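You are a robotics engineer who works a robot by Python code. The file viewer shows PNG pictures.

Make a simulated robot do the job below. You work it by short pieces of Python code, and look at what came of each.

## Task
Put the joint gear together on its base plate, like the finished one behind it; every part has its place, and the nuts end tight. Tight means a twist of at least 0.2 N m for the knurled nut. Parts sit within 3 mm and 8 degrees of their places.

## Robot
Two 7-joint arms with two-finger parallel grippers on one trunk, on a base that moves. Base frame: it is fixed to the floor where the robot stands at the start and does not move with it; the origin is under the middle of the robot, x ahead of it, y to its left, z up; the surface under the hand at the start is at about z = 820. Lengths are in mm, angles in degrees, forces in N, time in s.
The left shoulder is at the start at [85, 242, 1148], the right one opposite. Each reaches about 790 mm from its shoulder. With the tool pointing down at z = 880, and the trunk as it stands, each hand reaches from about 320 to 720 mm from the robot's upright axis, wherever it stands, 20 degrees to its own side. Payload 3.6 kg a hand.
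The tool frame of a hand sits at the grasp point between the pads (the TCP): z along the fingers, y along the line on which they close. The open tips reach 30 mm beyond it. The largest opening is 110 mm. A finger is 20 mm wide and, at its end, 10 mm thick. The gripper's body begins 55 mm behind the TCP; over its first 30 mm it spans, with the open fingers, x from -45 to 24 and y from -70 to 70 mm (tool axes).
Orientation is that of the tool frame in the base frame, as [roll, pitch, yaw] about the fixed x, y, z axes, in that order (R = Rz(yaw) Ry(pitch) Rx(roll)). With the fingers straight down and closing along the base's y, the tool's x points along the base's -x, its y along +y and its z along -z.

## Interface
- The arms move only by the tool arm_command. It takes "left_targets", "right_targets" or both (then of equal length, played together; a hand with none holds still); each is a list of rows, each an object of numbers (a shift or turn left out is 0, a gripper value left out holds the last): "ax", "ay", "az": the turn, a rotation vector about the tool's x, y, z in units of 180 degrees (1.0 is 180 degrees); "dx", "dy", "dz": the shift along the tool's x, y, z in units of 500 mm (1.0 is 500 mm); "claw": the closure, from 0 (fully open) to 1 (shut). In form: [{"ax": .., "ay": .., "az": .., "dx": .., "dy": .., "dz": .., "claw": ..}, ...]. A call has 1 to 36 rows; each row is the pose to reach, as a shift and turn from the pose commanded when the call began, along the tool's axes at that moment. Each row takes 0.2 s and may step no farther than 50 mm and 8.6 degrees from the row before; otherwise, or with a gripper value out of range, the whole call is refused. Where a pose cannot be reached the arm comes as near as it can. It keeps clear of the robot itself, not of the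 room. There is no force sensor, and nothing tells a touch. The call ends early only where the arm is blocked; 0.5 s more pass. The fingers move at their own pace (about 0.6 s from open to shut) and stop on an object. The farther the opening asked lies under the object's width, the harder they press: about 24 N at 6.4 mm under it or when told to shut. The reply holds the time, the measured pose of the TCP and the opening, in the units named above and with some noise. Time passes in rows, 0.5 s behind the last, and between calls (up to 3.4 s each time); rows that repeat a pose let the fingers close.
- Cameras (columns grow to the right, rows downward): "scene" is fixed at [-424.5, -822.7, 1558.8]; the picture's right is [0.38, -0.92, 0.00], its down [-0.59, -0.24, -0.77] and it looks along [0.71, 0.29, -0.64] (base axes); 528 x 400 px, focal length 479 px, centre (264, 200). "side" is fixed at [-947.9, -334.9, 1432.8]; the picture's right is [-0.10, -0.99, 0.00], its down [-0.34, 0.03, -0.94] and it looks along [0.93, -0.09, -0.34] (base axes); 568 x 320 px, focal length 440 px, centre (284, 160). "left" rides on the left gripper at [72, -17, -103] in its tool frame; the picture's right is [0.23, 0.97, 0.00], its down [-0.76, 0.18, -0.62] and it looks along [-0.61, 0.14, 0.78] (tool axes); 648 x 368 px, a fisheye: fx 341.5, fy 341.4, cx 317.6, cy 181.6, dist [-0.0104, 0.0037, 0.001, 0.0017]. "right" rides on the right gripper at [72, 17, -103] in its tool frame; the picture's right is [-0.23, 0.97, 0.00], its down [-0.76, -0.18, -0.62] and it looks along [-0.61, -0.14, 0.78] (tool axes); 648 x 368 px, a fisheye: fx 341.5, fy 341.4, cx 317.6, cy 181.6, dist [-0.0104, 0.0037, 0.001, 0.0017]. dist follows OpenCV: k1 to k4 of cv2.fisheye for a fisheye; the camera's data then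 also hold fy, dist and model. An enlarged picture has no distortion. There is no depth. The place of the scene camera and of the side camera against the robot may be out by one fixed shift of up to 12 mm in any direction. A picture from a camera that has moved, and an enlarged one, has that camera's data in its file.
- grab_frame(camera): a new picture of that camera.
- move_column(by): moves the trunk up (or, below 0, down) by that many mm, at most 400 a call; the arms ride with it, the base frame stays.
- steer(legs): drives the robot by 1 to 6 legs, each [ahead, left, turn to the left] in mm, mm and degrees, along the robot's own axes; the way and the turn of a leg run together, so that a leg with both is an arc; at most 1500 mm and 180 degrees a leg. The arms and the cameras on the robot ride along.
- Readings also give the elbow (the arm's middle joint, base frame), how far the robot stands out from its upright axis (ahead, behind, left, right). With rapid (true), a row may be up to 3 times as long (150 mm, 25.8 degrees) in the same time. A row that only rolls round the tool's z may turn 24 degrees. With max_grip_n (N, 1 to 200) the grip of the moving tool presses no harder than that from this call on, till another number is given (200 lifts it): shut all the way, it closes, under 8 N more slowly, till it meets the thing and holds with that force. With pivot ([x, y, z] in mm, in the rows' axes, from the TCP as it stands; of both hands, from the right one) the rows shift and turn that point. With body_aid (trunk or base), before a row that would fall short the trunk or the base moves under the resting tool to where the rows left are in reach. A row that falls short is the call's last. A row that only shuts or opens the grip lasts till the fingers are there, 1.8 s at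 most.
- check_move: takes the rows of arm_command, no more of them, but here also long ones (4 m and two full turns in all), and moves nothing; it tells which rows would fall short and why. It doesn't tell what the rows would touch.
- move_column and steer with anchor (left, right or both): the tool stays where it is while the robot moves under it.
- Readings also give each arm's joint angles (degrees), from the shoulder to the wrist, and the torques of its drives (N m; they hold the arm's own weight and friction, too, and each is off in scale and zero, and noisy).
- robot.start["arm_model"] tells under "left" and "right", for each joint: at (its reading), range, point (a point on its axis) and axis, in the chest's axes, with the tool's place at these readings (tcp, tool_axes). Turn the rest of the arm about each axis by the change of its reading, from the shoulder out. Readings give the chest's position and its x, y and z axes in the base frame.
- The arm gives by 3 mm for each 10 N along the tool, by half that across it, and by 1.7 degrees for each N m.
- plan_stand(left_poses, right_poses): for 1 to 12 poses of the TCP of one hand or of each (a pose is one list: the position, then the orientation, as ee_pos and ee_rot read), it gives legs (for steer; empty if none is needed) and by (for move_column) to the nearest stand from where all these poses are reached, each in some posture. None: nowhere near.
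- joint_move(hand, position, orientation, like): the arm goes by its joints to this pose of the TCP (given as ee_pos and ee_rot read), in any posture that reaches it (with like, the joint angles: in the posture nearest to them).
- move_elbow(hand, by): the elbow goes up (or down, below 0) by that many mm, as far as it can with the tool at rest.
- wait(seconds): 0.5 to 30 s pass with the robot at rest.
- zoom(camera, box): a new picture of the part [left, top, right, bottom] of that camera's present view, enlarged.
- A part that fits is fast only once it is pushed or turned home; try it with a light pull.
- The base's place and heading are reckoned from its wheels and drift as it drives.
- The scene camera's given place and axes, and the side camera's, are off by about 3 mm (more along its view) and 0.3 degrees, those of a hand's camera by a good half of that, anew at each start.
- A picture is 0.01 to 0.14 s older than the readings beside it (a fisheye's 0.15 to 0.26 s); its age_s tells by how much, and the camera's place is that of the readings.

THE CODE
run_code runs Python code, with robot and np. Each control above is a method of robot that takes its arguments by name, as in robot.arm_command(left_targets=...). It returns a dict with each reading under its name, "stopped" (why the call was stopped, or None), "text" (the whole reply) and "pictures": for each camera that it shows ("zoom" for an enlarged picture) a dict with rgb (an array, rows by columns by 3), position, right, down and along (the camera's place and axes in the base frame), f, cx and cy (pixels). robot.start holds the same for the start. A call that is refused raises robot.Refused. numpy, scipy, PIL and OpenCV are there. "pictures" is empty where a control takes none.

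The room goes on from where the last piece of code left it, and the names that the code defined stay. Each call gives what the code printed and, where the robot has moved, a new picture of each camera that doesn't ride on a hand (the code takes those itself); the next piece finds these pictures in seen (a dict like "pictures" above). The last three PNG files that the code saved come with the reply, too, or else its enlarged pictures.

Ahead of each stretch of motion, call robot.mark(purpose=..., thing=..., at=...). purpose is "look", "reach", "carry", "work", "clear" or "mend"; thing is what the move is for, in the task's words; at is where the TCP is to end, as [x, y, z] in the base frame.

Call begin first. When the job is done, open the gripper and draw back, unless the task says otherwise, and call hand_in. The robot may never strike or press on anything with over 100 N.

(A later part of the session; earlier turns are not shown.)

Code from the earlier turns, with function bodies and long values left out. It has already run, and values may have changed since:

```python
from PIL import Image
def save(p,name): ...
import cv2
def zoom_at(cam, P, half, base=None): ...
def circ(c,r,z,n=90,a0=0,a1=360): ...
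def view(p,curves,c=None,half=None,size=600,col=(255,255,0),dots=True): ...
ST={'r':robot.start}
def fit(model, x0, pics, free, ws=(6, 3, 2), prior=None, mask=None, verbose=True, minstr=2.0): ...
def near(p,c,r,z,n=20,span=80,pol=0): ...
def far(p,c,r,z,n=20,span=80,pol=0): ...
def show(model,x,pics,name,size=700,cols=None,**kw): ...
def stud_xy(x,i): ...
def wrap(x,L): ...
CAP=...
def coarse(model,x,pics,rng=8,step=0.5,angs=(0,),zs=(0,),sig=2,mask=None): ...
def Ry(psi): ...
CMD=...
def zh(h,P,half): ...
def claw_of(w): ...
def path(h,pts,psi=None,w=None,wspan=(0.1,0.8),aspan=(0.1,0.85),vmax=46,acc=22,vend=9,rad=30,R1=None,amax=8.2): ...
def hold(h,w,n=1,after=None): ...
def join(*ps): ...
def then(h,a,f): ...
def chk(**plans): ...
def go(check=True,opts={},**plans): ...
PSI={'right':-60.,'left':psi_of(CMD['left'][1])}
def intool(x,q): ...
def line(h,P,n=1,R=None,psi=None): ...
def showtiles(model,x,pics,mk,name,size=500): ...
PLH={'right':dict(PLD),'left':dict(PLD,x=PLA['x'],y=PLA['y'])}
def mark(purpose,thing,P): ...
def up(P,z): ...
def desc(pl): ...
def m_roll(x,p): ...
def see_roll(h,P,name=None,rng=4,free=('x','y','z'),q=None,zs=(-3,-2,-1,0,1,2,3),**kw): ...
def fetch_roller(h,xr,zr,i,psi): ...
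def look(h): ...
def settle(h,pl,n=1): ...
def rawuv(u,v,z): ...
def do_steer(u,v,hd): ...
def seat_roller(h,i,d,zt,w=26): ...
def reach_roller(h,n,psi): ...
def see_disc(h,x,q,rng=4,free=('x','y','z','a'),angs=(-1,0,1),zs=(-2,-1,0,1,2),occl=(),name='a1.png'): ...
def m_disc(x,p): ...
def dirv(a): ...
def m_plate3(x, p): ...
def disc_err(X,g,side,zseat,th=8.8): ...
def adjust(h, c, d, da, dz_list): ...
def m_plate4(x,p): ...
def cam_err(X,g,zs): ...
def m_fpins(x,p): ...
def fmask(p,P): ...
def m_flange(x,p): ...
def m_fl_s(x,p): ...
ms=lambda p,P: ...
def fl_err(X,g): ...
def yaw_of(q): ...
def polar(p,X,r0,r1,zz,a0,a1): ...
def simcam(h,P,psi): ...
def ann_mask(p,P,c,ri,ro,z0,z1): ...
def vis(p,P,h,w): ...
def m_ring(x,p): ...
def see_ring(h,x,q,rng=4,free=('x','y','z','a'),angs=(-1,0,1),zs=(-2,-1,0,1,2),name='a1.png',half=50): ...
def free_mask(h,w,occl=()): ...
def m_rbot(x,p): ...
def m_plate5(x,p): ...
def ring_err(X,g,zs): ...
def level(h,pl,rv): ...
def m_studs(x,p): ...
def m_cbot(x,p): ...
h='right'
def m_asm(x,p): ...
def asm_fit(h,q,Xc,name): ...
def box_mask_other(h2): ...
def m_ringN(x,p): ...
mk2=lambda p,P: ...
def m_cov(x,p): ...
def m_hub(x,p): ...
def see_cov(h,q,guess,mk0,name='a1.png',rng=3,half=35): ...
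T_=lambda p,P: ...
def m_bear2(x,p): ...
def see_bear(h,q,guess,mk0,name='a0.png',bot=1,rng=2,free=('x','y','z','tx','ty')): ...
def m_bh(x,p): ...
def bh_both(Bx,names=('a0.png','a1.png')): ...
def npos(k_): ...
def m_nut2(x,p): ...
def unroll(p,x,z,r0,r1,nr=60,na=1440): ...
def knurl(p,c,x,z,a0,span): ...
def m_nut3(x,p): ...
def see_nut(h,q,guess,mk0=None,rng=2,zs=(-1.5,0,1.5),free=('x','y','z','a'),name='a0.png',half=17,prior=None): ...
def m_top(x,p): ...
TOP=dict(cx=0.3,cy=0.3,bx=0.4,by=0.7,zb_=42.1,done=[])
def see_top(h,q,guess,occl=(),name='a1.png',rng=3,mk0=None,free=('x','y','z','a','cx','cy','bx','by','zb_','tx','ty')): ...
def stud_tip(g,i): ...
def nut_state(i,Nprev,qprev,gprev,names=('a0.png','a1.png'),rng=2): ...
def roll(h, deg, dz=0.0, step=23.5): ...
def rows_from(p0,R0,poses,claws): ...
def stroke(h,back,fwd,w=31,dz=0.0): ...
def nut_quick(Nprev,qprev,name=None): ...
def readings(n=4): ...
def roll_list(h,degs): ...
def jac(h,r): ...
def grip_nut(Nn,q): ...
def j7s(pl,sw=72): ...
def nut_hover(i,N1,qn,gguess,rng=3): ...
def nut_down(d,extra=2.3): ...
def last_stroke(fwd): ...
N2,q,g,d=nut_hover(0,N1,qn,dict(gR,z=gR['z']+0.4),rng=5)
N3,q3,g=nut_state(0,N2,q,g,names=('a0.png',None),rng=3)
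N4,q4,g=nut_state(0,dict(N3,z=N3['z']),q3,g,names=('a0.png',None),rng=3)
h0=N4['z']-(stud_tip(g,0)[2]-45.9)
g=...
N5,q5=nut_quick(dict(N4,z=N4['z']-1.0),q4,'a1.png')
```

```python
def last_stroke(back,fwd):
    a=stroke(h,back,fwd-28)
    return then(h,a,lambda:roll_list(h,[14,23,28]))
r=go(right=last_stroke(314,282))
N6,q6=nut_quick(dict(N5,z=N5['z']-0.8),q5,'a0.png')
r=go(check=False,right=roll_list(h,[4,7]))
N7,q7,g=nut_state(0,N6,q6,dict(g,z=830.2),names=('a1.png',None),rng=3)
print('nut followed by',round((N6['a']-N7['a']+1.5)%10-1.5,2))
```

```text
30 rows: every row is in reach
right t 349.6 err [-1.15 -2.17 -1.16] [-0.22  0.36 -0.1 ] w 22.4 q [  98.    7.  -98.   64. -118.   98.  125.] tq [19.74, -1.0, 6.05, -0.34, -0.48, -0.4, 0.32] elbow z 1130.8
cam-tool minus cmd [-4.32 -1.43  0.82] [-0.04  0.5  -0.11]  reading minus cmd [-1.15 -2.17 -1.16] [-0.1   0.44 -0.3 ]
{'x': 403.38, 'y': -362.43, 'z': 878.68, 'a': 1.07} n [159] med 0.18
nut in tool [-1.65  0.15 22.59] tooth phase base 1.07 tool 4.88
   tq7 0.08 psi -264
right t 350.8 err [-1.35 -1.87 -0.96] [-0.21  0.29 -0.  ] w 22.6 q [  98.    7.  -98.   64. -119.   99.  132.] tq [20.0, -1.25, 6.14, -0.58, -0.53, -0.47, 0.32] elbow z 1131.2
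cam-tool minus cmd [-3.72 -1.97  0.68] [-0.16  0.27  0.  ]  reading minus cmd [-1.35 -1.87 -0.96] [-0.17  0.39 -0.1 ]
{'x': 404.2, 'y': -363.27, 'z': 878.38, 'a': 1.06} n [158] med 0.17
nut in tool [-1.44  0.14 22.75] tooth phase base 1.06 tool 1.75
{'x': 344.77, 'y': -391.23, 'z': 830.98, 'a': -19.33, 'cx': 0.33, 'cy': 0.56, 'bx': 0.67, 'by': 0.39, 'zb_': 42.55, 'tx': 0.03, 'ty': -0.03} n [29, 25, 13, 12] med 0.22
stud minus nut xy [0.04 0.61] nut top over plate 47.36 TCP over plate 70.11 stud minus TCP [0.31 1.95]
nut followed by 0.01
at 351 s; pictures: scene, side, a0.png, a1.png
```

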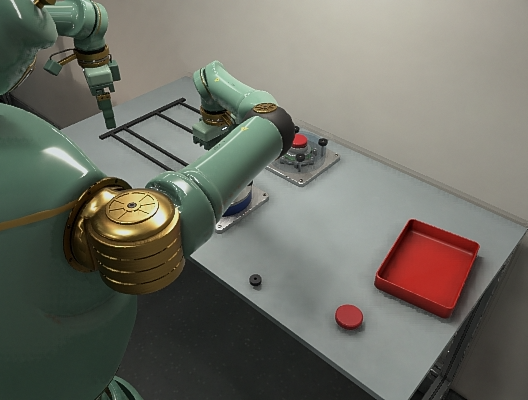

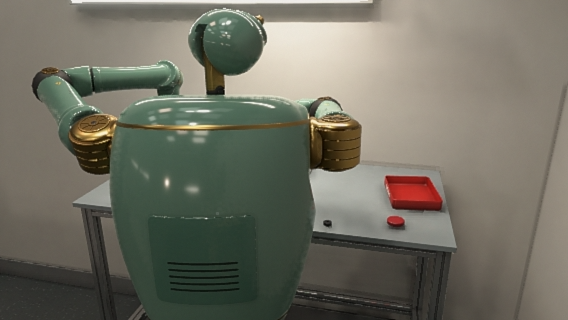

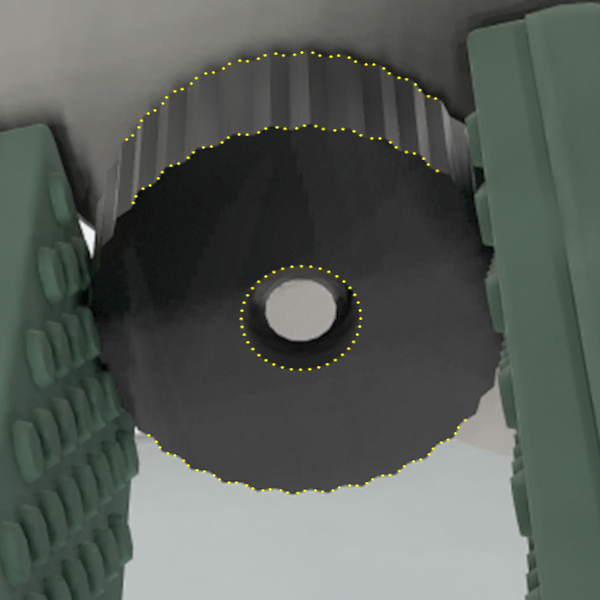

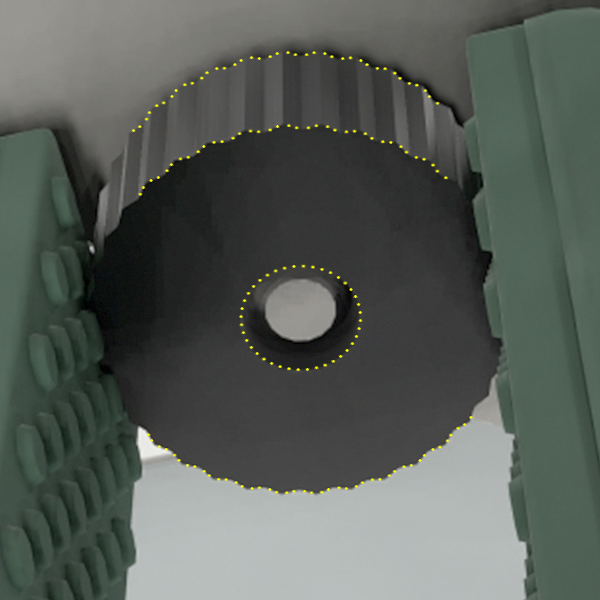

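```python
TOP['done']=[3,1,0]
mark('clear','knurled nut',CMD[h][0])
r=go(check=False,right=hold(h,40,1))
off=np.array([4.2,0.8,-1.0])
N0=npos('n2'); P0=CMD[h][0]; Ph=up(N0,N0[2]+30+12)
pl=path(h,[up(P0+0.02*(Ph-P0),925),up(P0+0.75*(Ph-P0),921),Ph],psi=-148,aspan=(0.0,1.0),rad=35)
desc(pl)
ok=chk(right=then(h,pl,lambda:line(h,up(N0,N0[2]+21),2)))
if ok:
    mark('reach','knurled nut',up(N0,N0[2]+21))
    r=go(check=False,right=pl)
    q=look(h); save(q,'a1.png'); Nn=see_nut(h,q,dict(x=N0[0]-1,y=N0[1]-3,z=N0[2]+1),rng=5)
```

```text
right t 352.0 err [-1.55 -3.67  0.24] [-0.17  0.39 -0.1 ] w 40.4 q [  98.    7.  -98.   64. -119.   99.  132.] tq [19.11, -1.07, 5.31, 0.53, -0.07, -0.04, 0.14] elbow z 1131.2
[[501, -212, 919], [487, -235, 924], [474, -255, 924], [462, -273, 924], [451, -291, 923], [440, -307, 923], [430, -323, 923], [420, -339, 922], [410, -355, 922], [400, -371, 922], [390, -387, 922], [379, -404, 920], [368, -421, 914], [357, -439, 905], [345, -457, 893], [334, -475, 880], [327, -486, 873]]
19 rows: every row is in reach
right t 355.8 err [-2.03 -2.86  1.89] [ 0.1   0.02 -0.  ] w 40.4 q [ 112.   65. -123.  140. -129.   86.   32.] tq [9.13, -3.2, 4.49, 1.34, -0.15, -0.02, 0.21] elbow z 1159.0
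cam-tool minus cmd [-2.09 -3.29  0.5 ] [-0.06  0.08 -0.11]  reading minus cmd [-1.33 -2.56  1.59] [-0.02  0.1  -0.1 ]
{'x': 142.21, 'y': -570.7, 'z': 830.88, 'a': 3.71} n [196] med 0.12
nut in tool [ 0.51 -0.28 42.72] tooth phase base 3.71 tool 1.52
at 356 s; pictures: scene, side, a1.png, a0.png
```

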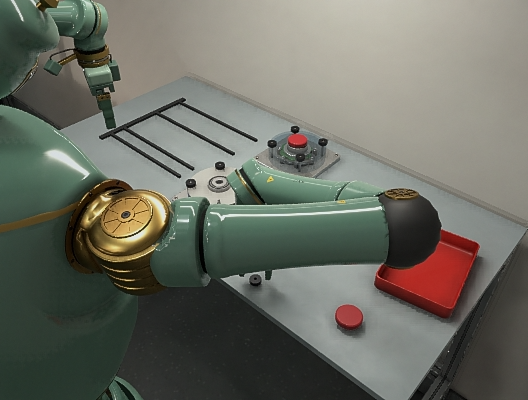

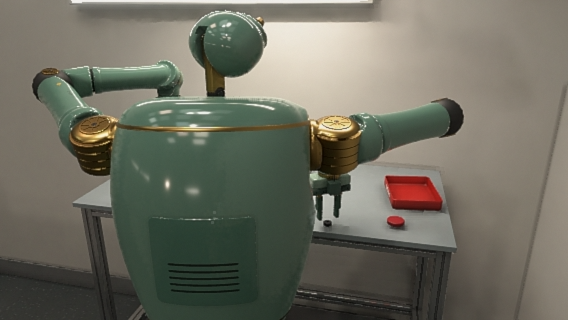

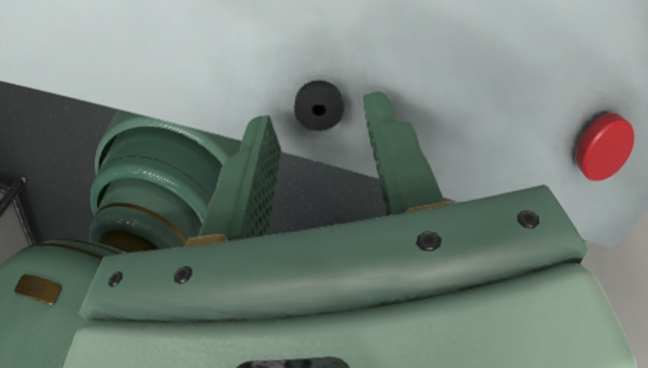

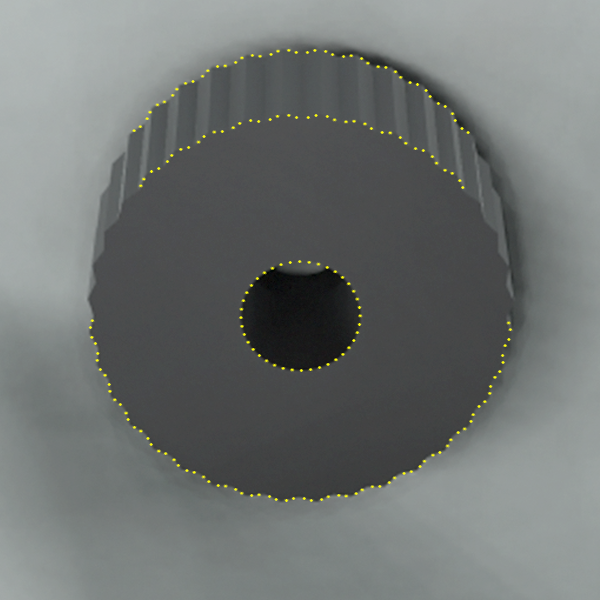

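```python
it=intool(Nn,q); P=CMD[h][0]+CMD[h][1]@(it-[0,0,21.0])
a=line(h,P,3,R=Ry(PSI[h]+15),psi=PSI[h]+15); a['claws']=[claw_of(32)]*3
r=go(right=join(a,hold(h,0,1,a)))
qn=look(h); N1=see_nut(h,qn,Nn,name='a1.png')
gR=dict(PLH['right'],x=345.8,y=-391.5,z=830.3,a=-19.4)
it=intool(N1,qn); S=np.r_[stud_xy(gR,2),gR['z']+45.9]; psi=-18
P0=CMD[h][0]; Ph=S+[1.6,1.8,3.5+13-0.6]-Ry(psi)@it; print(Ph)
pl=path(h,[up(P0+0.35*(Ph-P0),915),up(Ph,926),Ph],psi=psi,aspan=(0.02,0.97),rad=35)
desc(pl); j7s(pl,78)
pl2=then(h,pl,lambda:line(h,Ph-[0,0,13],1)); pl2=then(h,pl2,lambda:roll(h,258)); chk(right=pl2)
```

```text
4 rows: every row is in reach
right t 357.8 err [-2.57 -2.84  1.01] [-0.18  0.35  0.3 ] w 22.6 q [ 110.   63. -126.  138. -131.   82.   20.] tq [9.72, -2.01, 4.45, 2.03, -0.13, -0.09, 0.2] elbow z 1154.9
cam-tool minus cmd [-2.65 -4.21  1.13] [-0.27  0.26  0.19]  reading minus cmd [-2.67 -2.94  1.11] [-0.18  0.36  0.2 ]
{'x': 141.81, 'y': -571.71, 'z': 831.62, 'a': 3.93} n [160] med 0.14
nut in tool [ 0.14  0.12 20.9 ] tooth phase base 3.93 tool 6.44
[ 287.91 -418.4   913.  ]
[[333, -473, 864], [339, -460, 876], [343, -449, 886], [348, -439, 896], [353, -429, 903], [357, -419, 909], [362, -408, 914], [367, -397, 917], [372, -385, 918], [377, -374, 919], [383, -362, 920], [389, -349, 921], [395, -336, 923], [401, -321, 924], [409, -303, 923], [412, -297, 913]]
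[13, 6, -1, -8, -16, -24, -31, -39, -47, -54, -62, -70, -79, -87, -96, -98]
28 rows: every row is in reach
at 358 s; pictures: scene, side, a1.png
```

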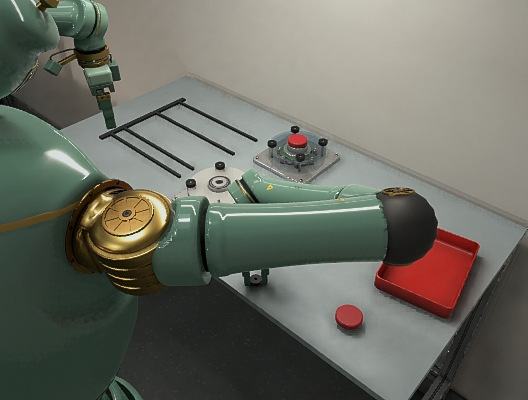

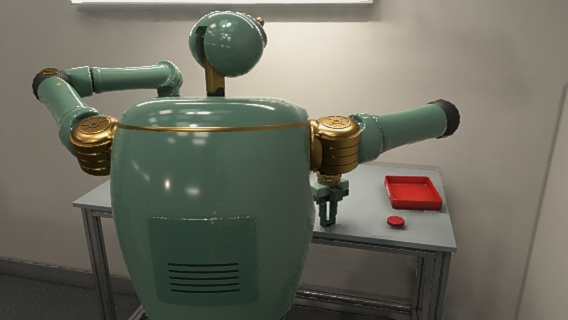

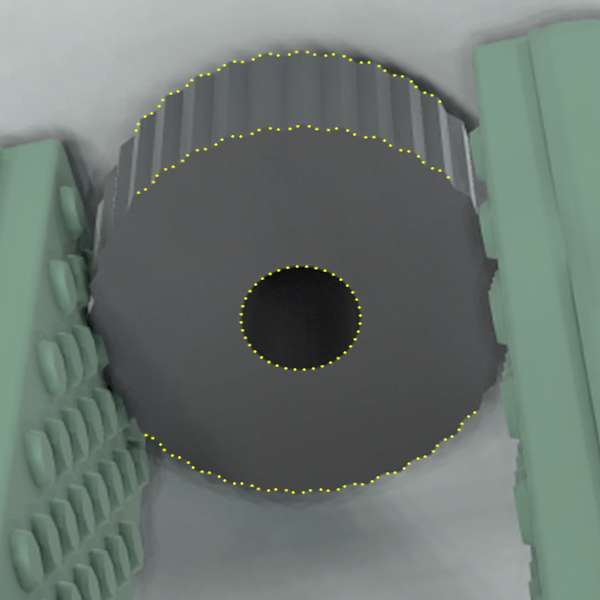

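```python
mark('carry','knurled nut',Ph-[0,0,13])
r=go(check=False,right=pl)
N2,q,g,d=nut_hover(2,N1,qn,dict(gR,z=gR['z']+0.4),rng=5)
```

```text
right t 362.0 err [-0.51 -2.4   1.3 ] [-0.14 -0.02 -0.1 ] w 22.6 q [ 119.   24. -119.  107. -101.   77.  -93.] tq [15.62, -0.56, 5.43, -0.53, -0.14, -0.15, 0.11] elbow z 1218.1
cam-tool minus cmd [-2.51 -1.33  0.36] [-0.18  0.02 -0.14]  reading minus cmd [-2.81 -1.3   1.3 ] [-0.22  0.04 -0.2 ]
{'x': 285.44, 'y': -419.71, 'z': 892.22, 'a': -1.3} n [160] med 0.28
nut in tool [ 0.02  0.09 21.14] tooth phase base 8.7 tool 6.55
{'x': 346.34, 'y': -391.61, 'z': 830.23, 'a': -19.79, 'cx': 0.32, 'cy': 0.53, 'bx': 0.13, 'by': 0.74, 'zb_': 42.73, 'tx': -0.01, 'ty': -0.02} n [69, 40, 22, 47] med 0.17
stud tip minus nut bottom [ 1.21 -0.01 -3.22]
at 362 s; pictures: scene, side, a2.png, a1.png
```

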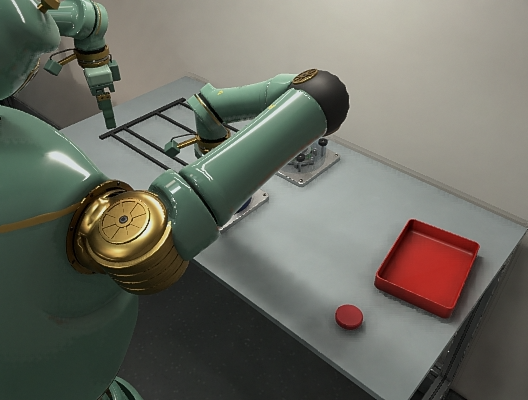

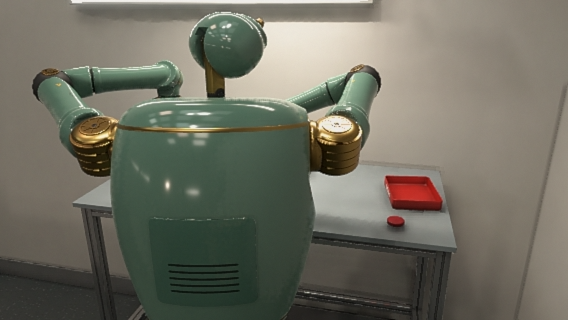

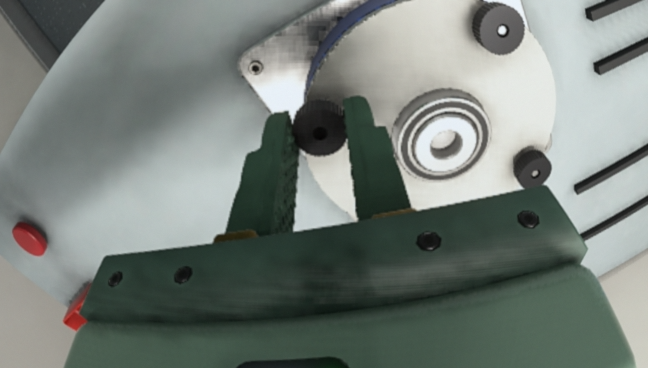

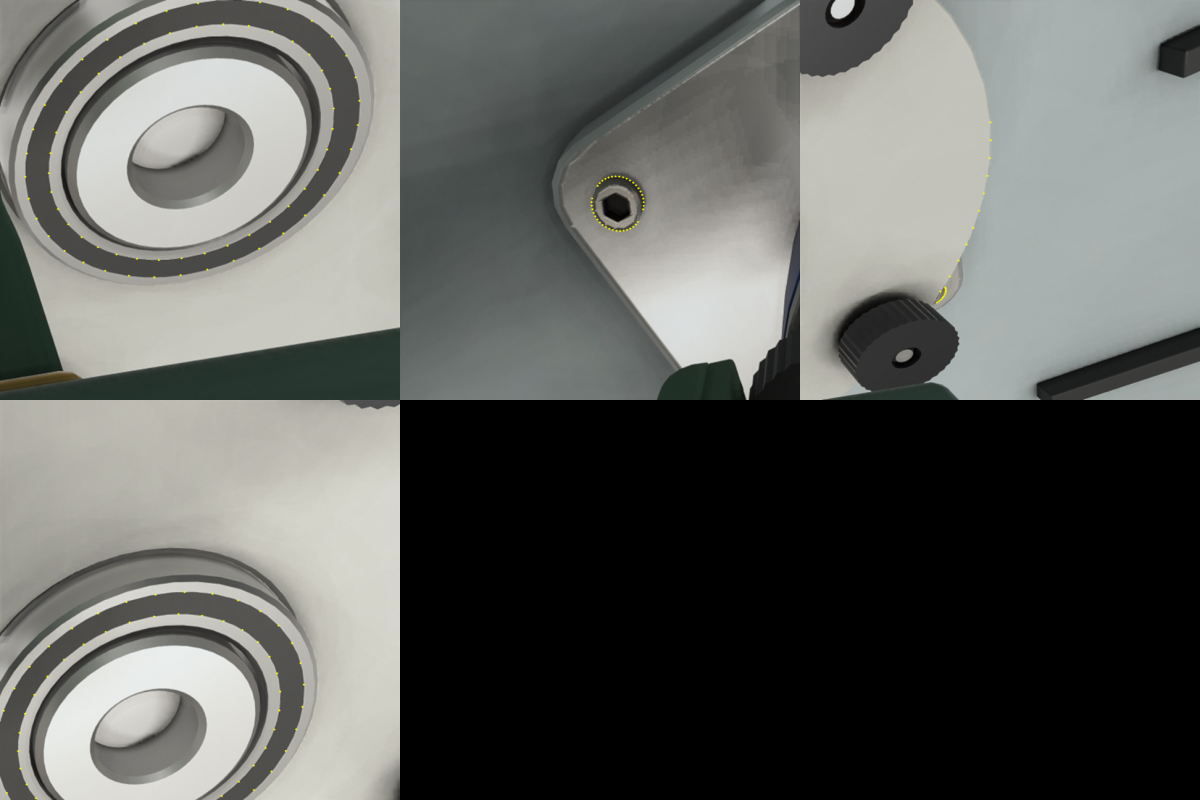

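```python
d[0]=1.1
r=go(right=nut_down(d))
N3,q3,g=nut_state(2,N2,q,g,names=('a0.png',None),rng=3)
chk(right=roll(h,258))
```

```text
4 rows: every row is in reach
right t 363.6 err [-1.01 -2.09  4.56] [-0.24  0.18 -0.2 ] w 22.6 q [ 117.   23. -120.  106. -102.   76.  -93.] tq [13.48, -1.82, 4.08, -0.6, -0.44, -0.38, 0.23] elbow z 1214.1
cam-tool minus cmd [-2.53 -2.25  3.14] [-0.31  0.04 -0.12]  reading minus cmd [-1.01 -2.09  4.56] [-0.24  0.18 -0.2 ]
{'x': 286.37, 'y': -420.57, 'z': 882.12, 'a': -1.07} n [161] med 0.14
nut in tool [ 0.2   0.1  20.96] tooth phase base 8.93 tool 6.75
{'x': 345.83, 'y': -392.31, 'z': 831.24, 'a': -19.8, 'cx': 0.32, 'cy': 0.03, 'bx': 0.66, 'by': 0.33, 'zb_': 42.0, 'tx': -0.08, 'ty': -0.04} n [36, 52, 17, 44] med 0.29
stud minus nut xy [-0.3   0.23] nut top over plate 50.87 TCP over plate 71.84 stud minus TCP [-0.41  0.31]
11 rows: every row is in reach
at 364 s; pictures: scene, side, a0.png
```

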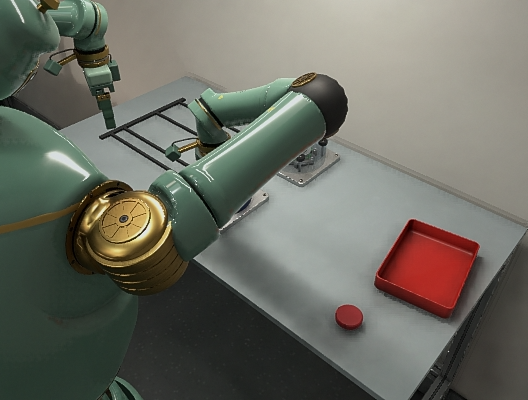

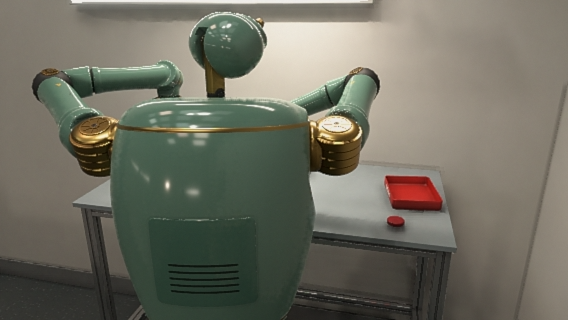

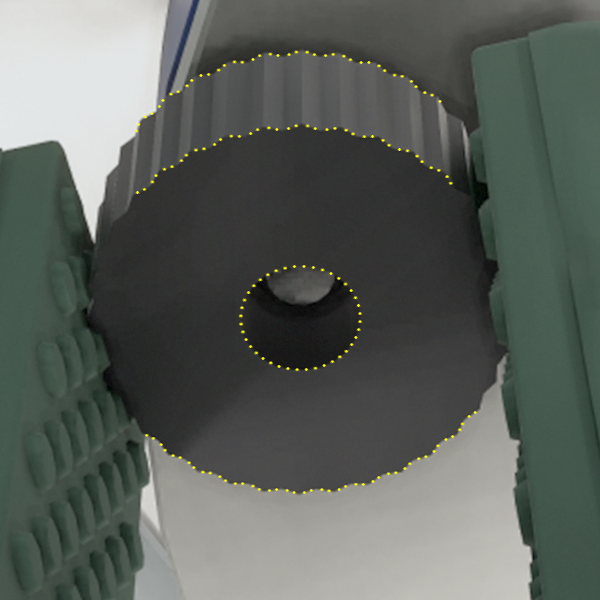

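```python
mark('work','knurled nut',CMD[h][0])
r=go(check=False,right=roll(h,258))
N4,q4=nut_quick(N3,q3,'a0.png')
chk(right=stroke(h,320,320))
```

```text
right t 366.9 err [-3.31 -2.89  2.36] [-0.14  0.4  -0.1 ] w 22.6 q [  98.   29.  -96.  106. -126.  101.  156.] tq [14.7, 0.09, 5.4, 0.14, -0.66, -0.15, 0.23] elbow z 1124.9
cam-tool minus cmd [-3.27 -0.43  2.37] [-0.1   0.37 -0.09]  reading minus cmd [-3.31 -2.89  2.36] [-0.14  0.4  -0.2 ]
{'x': 285.54, 'y': -418.67, 'z': 881.44, 'a': 3.8} n [162] med 0.14
nut in tool [-0.15  0.15 20.88] tooth phase base 3.8 tool 9.59
   tq7 0.21 psi -276
30 rows: every row is in reach
at 367 s; pictures: scene, side, a0.png
```

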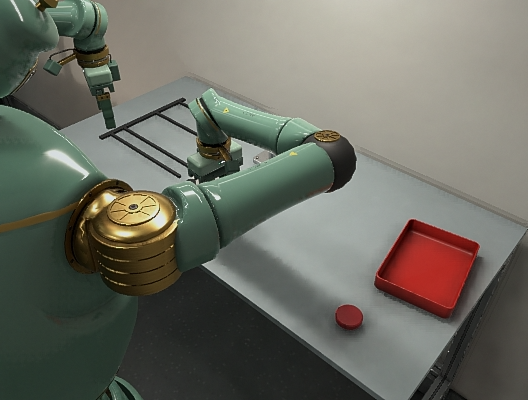

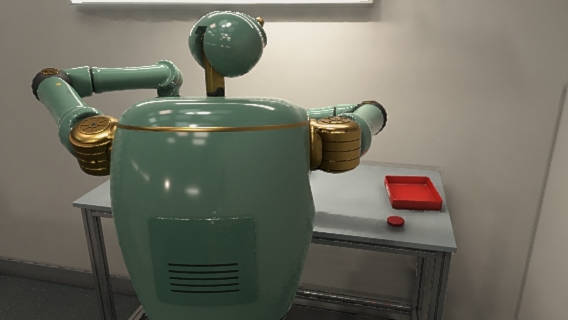

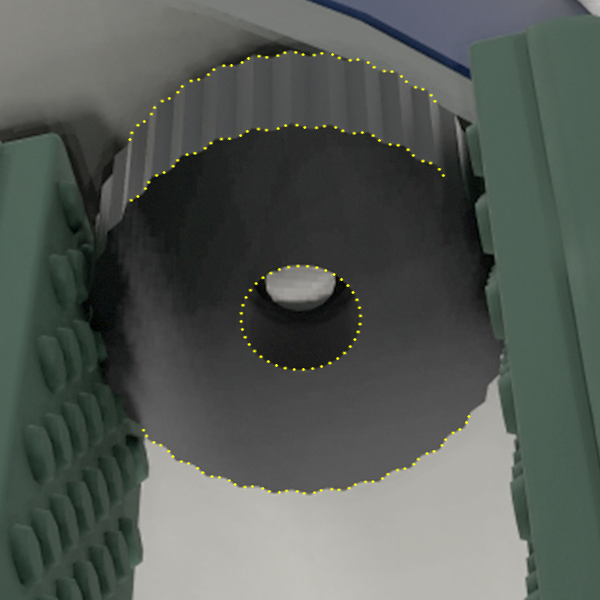

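```python
for k_ in range(3): r=go(check=False,right=stroke(h,320,320))
N5,q5=nut_quick(dict(N4,z=N4['z']-1.0),q4,'a1.png')
```

```text
right t 374.9 err [-0.61 -1.29  0.36] [-0.23  0.44 -0.3 ] w 22.3 q [  98.   29.  -97.  106. -125.  100.  157.] tq [17.06, 0.09, 6.5, -0.46, -0.72, 0.08, 0.18] elbow z 1128.2
right t 382.3 err [-0.41 -0.89  0.86] [-0.14  0.4  -0.1 ] w 22.7 q [ 100.   29.  -98.  106. -124.   99.  157.] tq [16.8, 1.21, 6.27, -0.47, -0.86, 0.32, 0.21] elbow z 1130.9
right t 389.7 err [-0.71 -1.59  0.56] [-0.05  0.36 -0.3 ] w 22.4 q [ 100.   29.  -98.  106. -123.   99.  157.] tq [17.02, 0.64, 6.97, -0.66, -0.84, 0.03, 0.17] elbow z 1131.7
cam-tool minus cmd [-1.53 -1.66  0.02] [ 0.1   0.43 -0.44]  reading minus cmd [-0.61 -1.59  0.56] [-0.    0.45 -0.5 ]
{'x': 287.04, 'y': -420.27, 'z': 878.64, 'a': -3.6} n [159] med 0.13
nut in tool [ 0.35  0.15 21.32] tooth phase base 6.4 tool 2.55
   tq7 0.24 psi -276
at 390 s; pictures: scene, side, a1.png
```

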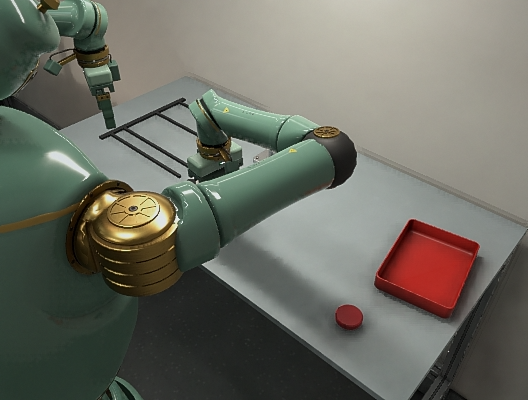

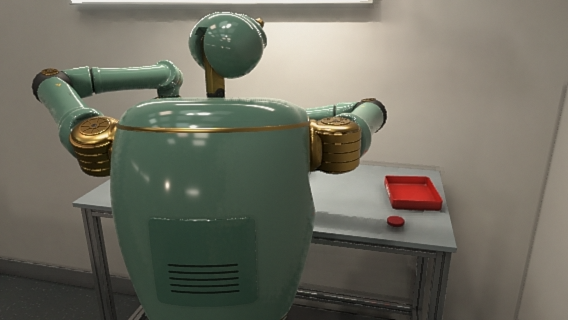

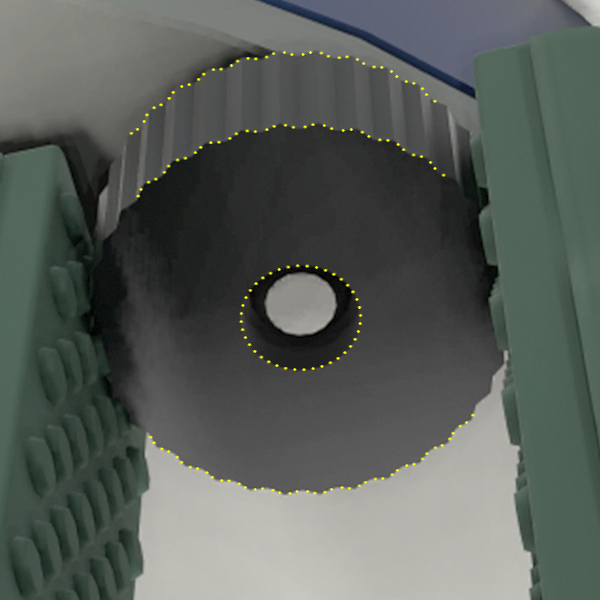

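```python
r=go(right=last_stroke(320,298))
N6,q6=nut_quick(dict(N5,z=N5['z']-0.8),q5,'a0.png')
r=go(check=False,right=roll_list(h,[4,7]))
N7,q7=nut_quick(N6,q6,'a1.png')
print('nut followed by',round((N6['a']-N7['a']+1.5)%10-1.5,2))
```

```text
31 rows: every row is in reach
right t 397.7 err [-2.91 -3.59  0.56] [-0.19  0.21 -0.5 ] w 22.5 q [ 102.   28. -101.  106. -121.   96.  137.] tq [15.93, -1.26, 7.04, -0.08, -0.72, -0.83, 0.27] elbow z 1141.7
cam-tool minus cmd [-4.   -2.65  0.77] [-0.35  0.45 -0.45]  reading minus cmd [-2.81 -3.59  0.56] [-0.39  0.23 -0.5 ]
{'x': 284.82, 'y': -419.53, 'z': 877.89, 'a': -2.1} n [160] med 0.15
nut in tool [-1.67  0.14 22.8 ] tooth phase base 7.9 tool 2.04
   tq7 0.09 psi -254
right t 398.9 err [-2.11 -3.29  0.56] [-0.36  0.27  0.1 ] w 22.6 q [ 102.   28. -101.  106. -121.   96.  143.] tq [17.21, -0.77, 7.25, -0.95, -0.91, -0.52, 0.41] elbow z 1144.4
cam-tool minus cmd [-4.27 -2.31  0.34] [-0.23  0.49  0.01]  reading minus cmd [-2.11 -3.29  0.56] [-0.34  0.37 -0.  ]
{'x': 284.56, 'y': -419.84, 'z': 877.51, 'a': -2.39} n [158] med 0.12
nut in tool [-0.95  0.16 22.77] tooth phase base 7.61 tool 8.29
   tq7 0.45 psi -261
nut followed by 0.29
at 399 s; pictures: scene, side, a0.png, a1.png
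```

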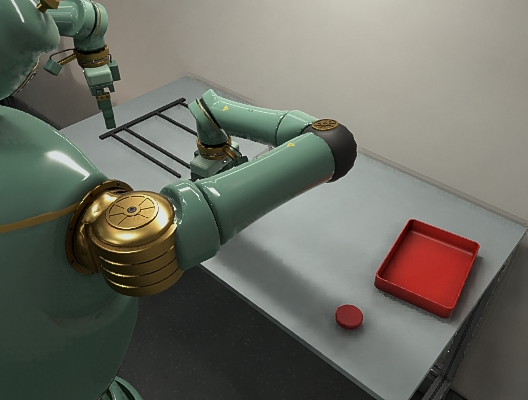

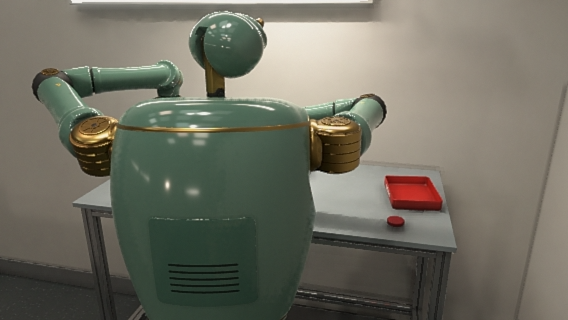

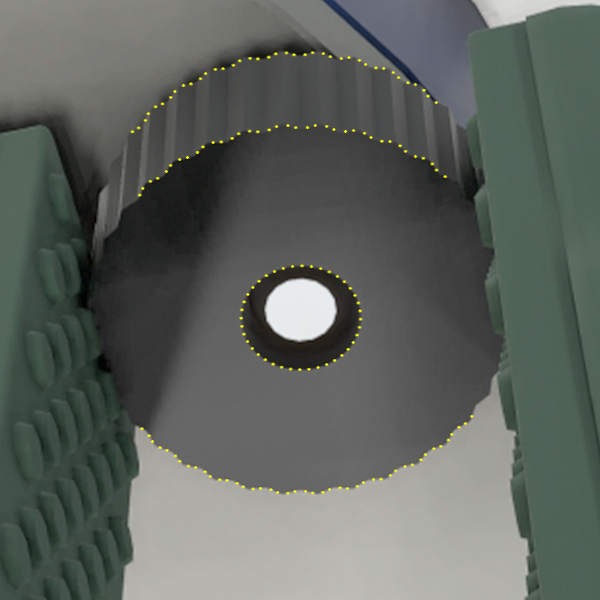

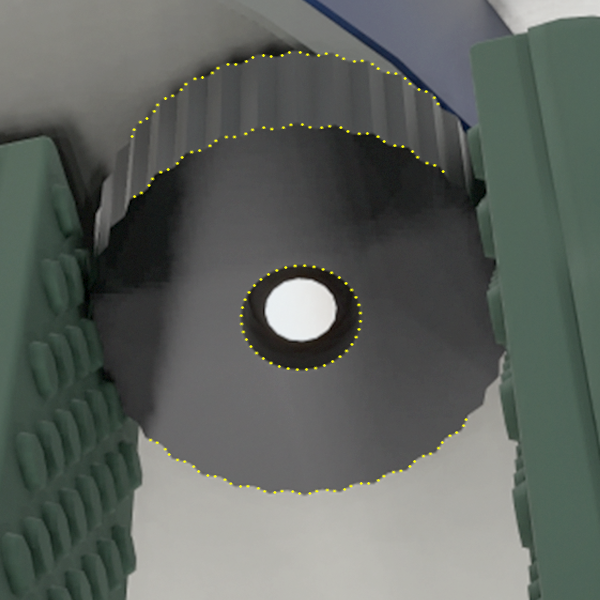

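```python
TOP['done']=[3,1,0,2]
off=np.array([4.6,0.8,-1.2])
C0=np.array([CAP['x'],CAP['y'],CAP['z']])+off; P0=CMD[h][0]; Ph=up(C0,C0[2]+30+12)
for ps in (-200,-230,-261):
    pl=path(h,[up(P0+0.02*(Ph-P0),924),up(P0+0.75*(Ph-P0),915),Ph],psi=ps,w=68,wspan=(0.15,1),aspan=(0.05,0.9),rad=35)
    print(ps); chk(right=then(h,pl,lambda:line(h,up(C0,C0[2]+20),2)))
desc(pl)
```

```text
-200
13 rows: every row is in reach
-230
13 rows: every row is in reach
-261
13 rows: every row is in reach
[[412, -306, 918], [408, -344, 923], [404, -387, 921], [399, -430, 920], [395, -473, 918], [391, -516, 917], [386, -559, 915], [382, -601, 906], [378, -636, 893], [376, -660, 884], [375, -673, 879]]
at 399 s; pictures: scene, side
```

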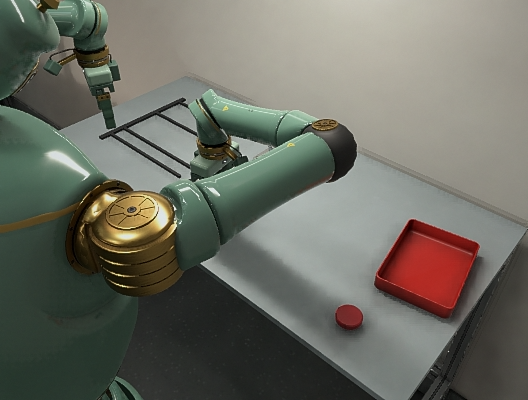

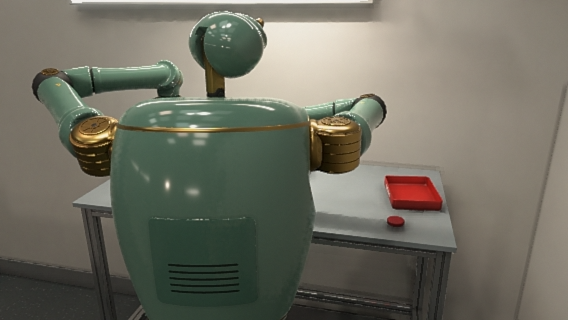

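```python
mark('clear','knurled nut',CMD[h][0])
r=go(check=False,right=hold(h,36,1))
pl=path(h,[up(P0+0.02*(Ph-P0),924),up(P0+0.75*(Ph-P0),915),Ph],psi=-215,w=68,wspan=(0.15,1),aspan=(0.05,0.9),rad=35)
mark('reach','cap',up(C0,C0[2]+20.5))
r=go(right=pl)
q=look(h); save(q,'a0.png'); zc=zh(h,C0,40); save(zc,'a1.png')
```

```text
right t 399.9 err [ 0.39 -2.99  2.36] [-0.12 -0.08 -0.2 ] w 36.5 q [ 102.   28. -101.  106. -121.   96.  144.] tq [16.08, -1.02, 6.11, 0.95, -0.12, -0.15, 0.16] elbow z 1145.0
11 rows: every row is in reach
right t 402.5 err [-1.1  -2.71  2.14] [-0.09  0.3   0.  ] w 67.8 q [ 111.   98. -113.  124. -128.   96.   46.] tq [4.68, -3.73, 5.74, 1.42, -0.22, 0.0, 0.21] elbow z 1124.0
cam-tool minus cmd [-2.07 -3.35  1.34] [-0.13  0.31  0.03]  reading minus cmd [-0.8  -2.41  2.24] [-0.15  0.38  0.1 ]
at 403 s; pictures: scene, side, a0.png, a1.png
```

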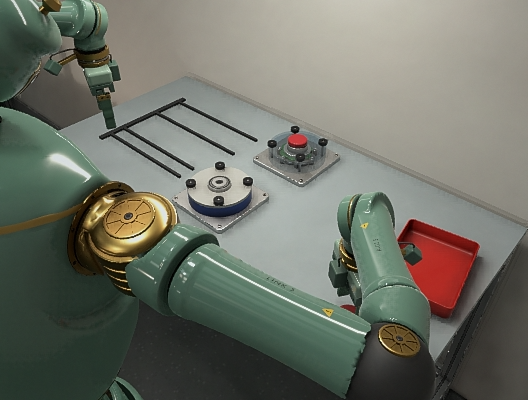

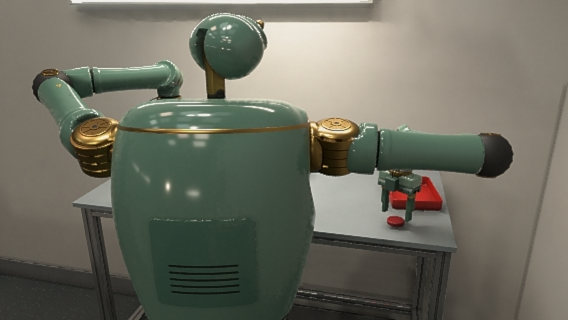

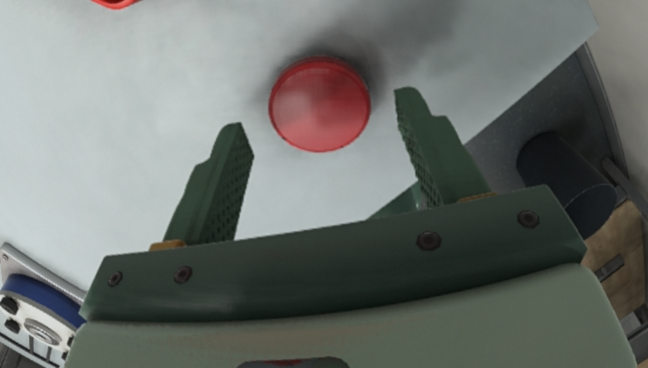

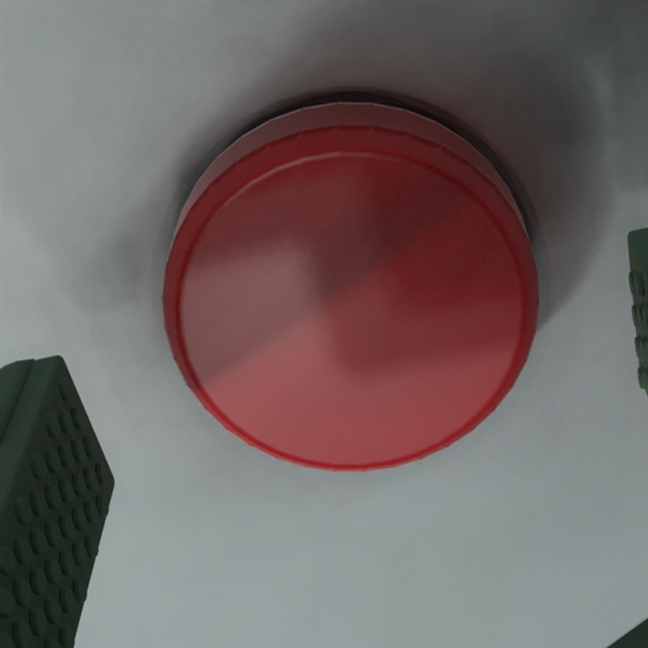

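```python
def m_cap2(x,p):
    c=(x['x'],x['y']);z=x['z']; return wrap(x,[far(p,c,x['r'],z-x['c'],50,88),near(p,c,x['r'],z-x['c'],40,60),near(p,c,x['r'],z-x['h'],40,60),near(p,c,x['rt'],z,40,100)])
zc=zh(h,C0-[1,2,1],31)
K=dict(x=C0[0]-1.5,y=C0[1]-2.5,z=C0[2]+1,r=24.6,c=2.6,h=10.5,rt=22.3,tx=0,ty=0)
K=coarse(m_cap2,K,[zc],4,0.25,zs=(-2,-1,0,1,2),sig=4)
K=fit(m_cap2,K,[zc],['x','y','c','h','rt','r'],ws=(12,8,5),minstr=0.7)
print(K, intool(K,q)); show(m_cap2,K,[zc],'a0.png',size=900)
zs_=zoom_at('side',np.array([CAP['x'],CAP['y'],830]),40); save(zs_,'a1.png')
```

```text
{'x': 123.48, 'y': -764.03, 'c': 1.65, 'h': 10.25, 'rt': 22.07, 'r': 24.62} n [170] med 0.29
{'x': np.float64(123.48103858475781), 'y': np.float64(-764.0306748584368), 'z': np.float64(838.8585663202471), 'r': np.float64(24.61688374994746), 'c': np.float64(1.6503371074904851), 'h': np.float64(10.24628344359114), 'rt': np.float64(22.067120319557777), 'tx': 0, 'ty': 0} [ 0.34  0.03 41.34]
at 403 s; pictures: a0.png, a1.png
```

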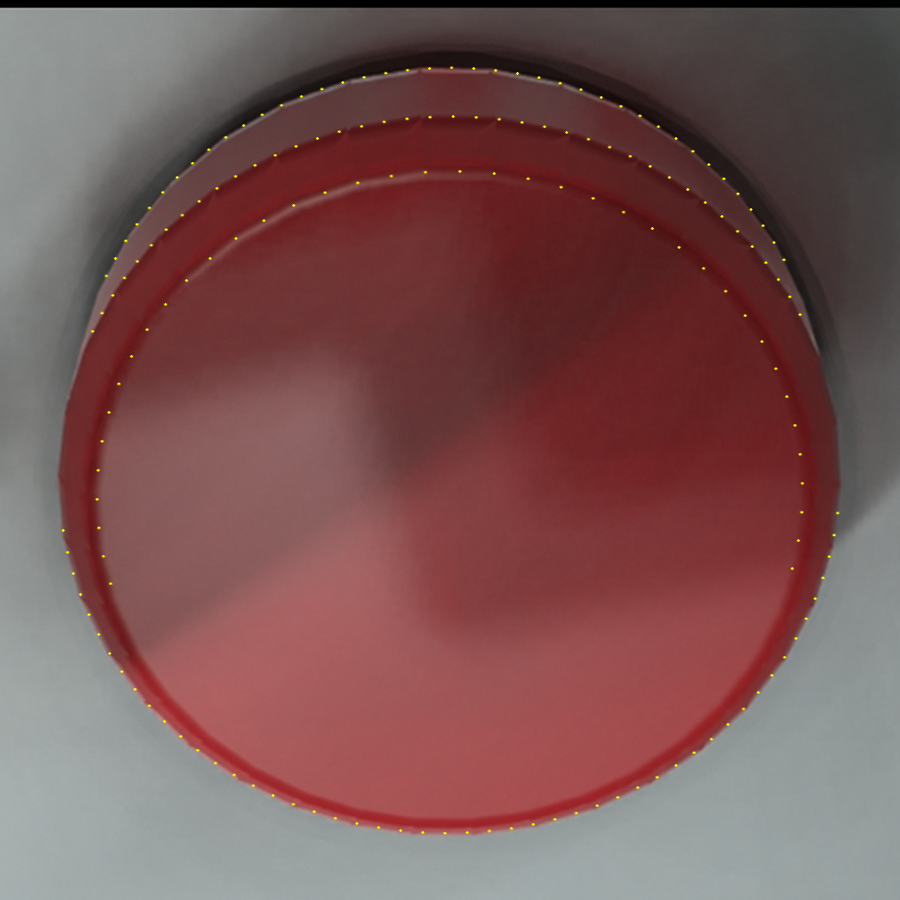

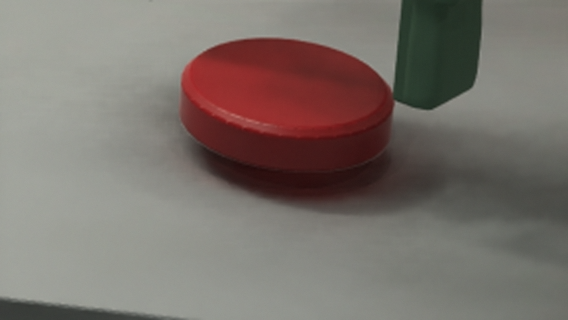

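```python
ims=[zoom_at('side',np.array([CAP['x'],CAP['y'],826]),28) for _ in range(6)]
im=np.mean([i['rgb'].astype(float) for i in ims],0); im=(255*np.clip(im/150,0,1)**0.5).astype('uint8'); p=dict(ims[0],rgb=im)
c=(CAP['x'],CAP['y']); 
a=cv2.resize(im,None,fx=2,fy=2,interpolation=cv2.INTER_CUBIC); Image.fromarray(a).save('a0.png')
Image.fromarray(view(p,[circ(c,24.6,CAP['z']-10.5,60),circ(c,8,CAP['z']-18.3,30)],size=700)).save('a1.png')
```

```text
at 403 s; pictures: a0.png, a1.png
```

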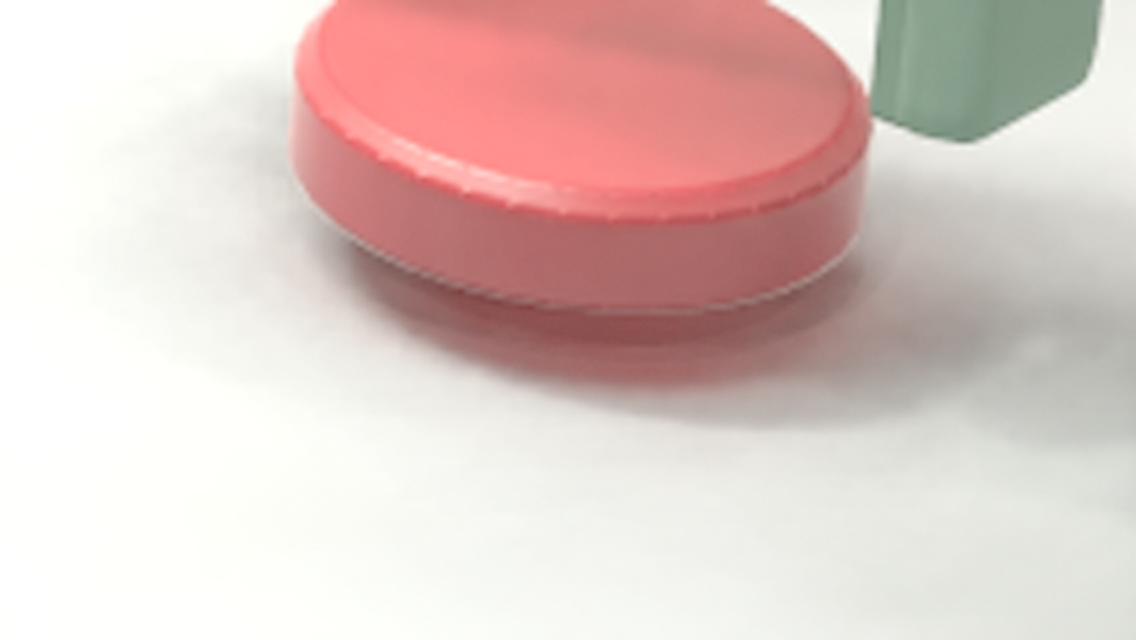

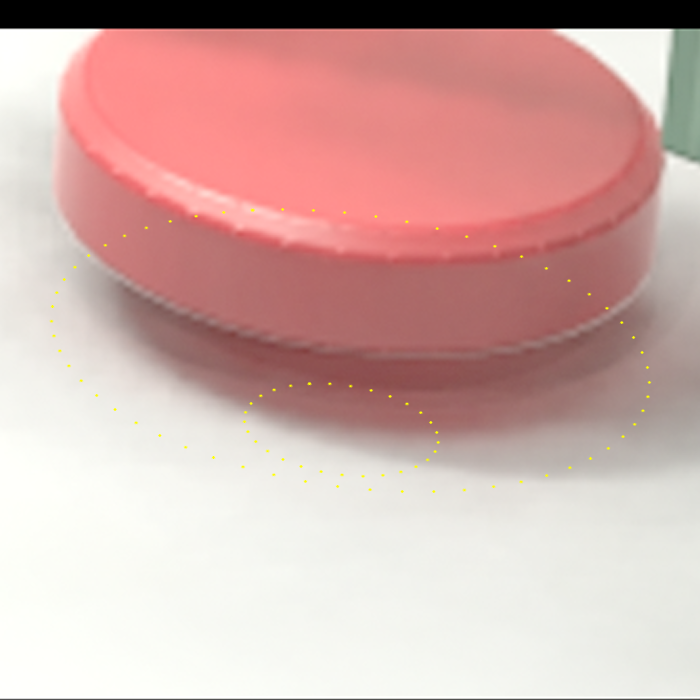

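```python
it=intool(K,q); P=CMD[h][0]+CMD[h][1]@(it-[0,0,21.0])
a=line(h,P,3); a['claws']=[claw_of(58)]*3
r=go(right=join(a,hold(h,0,1,a)))
def see_cap(h,q,guess,name='a0.png',free=('x','y','z','tx','ty'),mk0=T_,rng=2):
    m1=free_mask(h,ST['r'][h+'_gripper_width']); mk=lambda p,P: m1(p,P)&mk0(p,P)
    x=dict(K,x=guess['x'],y=guess['y'],z=guess['z']); zc=zh(h,np.array([x['x'],x['y'],x['z']-3]),32)
    x=coarse(m_cap2,x,[zc],rng,0.25,zs=(-2,-1,0,1,2),sig=4,mask=mk); x=fit(m_cap2,x,[zc],['x','y','z'],ws=(10,6),minstr=0.7,mask=mk,verbose=False)
    x=fit(m_cap2,x,[zc],list(free),ws=(5,4),minstr=0.7,mask=mk,prior={'tx':(0,0.5),'ty':(0,0.5)})
    if name: showtiles(m_cap2,x,[zc],mk,name,700)
    print('cap in tool',intool(x,q)); return x
qk=look(h); K1=see_cap(h,qk,K)
it=intool(K1,qk); P0=CMD[h][0]
C=np.array([346.3+0.6+1.8,-391.7+0.5+1.6,875.3+3.5+18.5-0.8]); Ph=C-CMD[h][1]@it
pl=path(h,[up(P0+0.15*(Ph-P0),922),up(Ph,930),Ph],rad=35); desc(pl)
chk(right=then(h,pl,lambda:line(h,Ph-[0,0,18],2)))
```

```text
4 rows: every row is in reach
right t 404.9 err [-0.57 -3.32  2.19] [-0.15  0.38  0.1 ] w 48.5 q [ 109.   97. -116.  123. -128.   91.   49.] tq [4.86, -2.3, 5.01, 1.33, -0.2, 0.07, 0.16] elbow z 1125.9
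cam-tool minus cmd [-3.9  -3.6   2.46] [-0.11  0.41  0.18]  reading minus cmd [-0.67 -3.32  2.19] [-0.15  0.38  0.1 ]
{'x': 121.77, 'y': -764.8, 'z': 838.38, 'tx': -0.13, 'ty': 0.27} n [158] med 0.35
cap in tool [ 0.49  0.28 22.6 ]
[[378, -658, 874], [384, -629, 903], [392, -589, 921], [400, -545, 923], [409, -501, 924], [418, -457, 925], [427, -413, 926], [436, -368, 927], [444, -324, 928], [452, -285, 929], [458, -258, 928], [459, -249, 919]]
14 rows: every row is in reach
at 405 s; pictures: scene, side, a0.png
```

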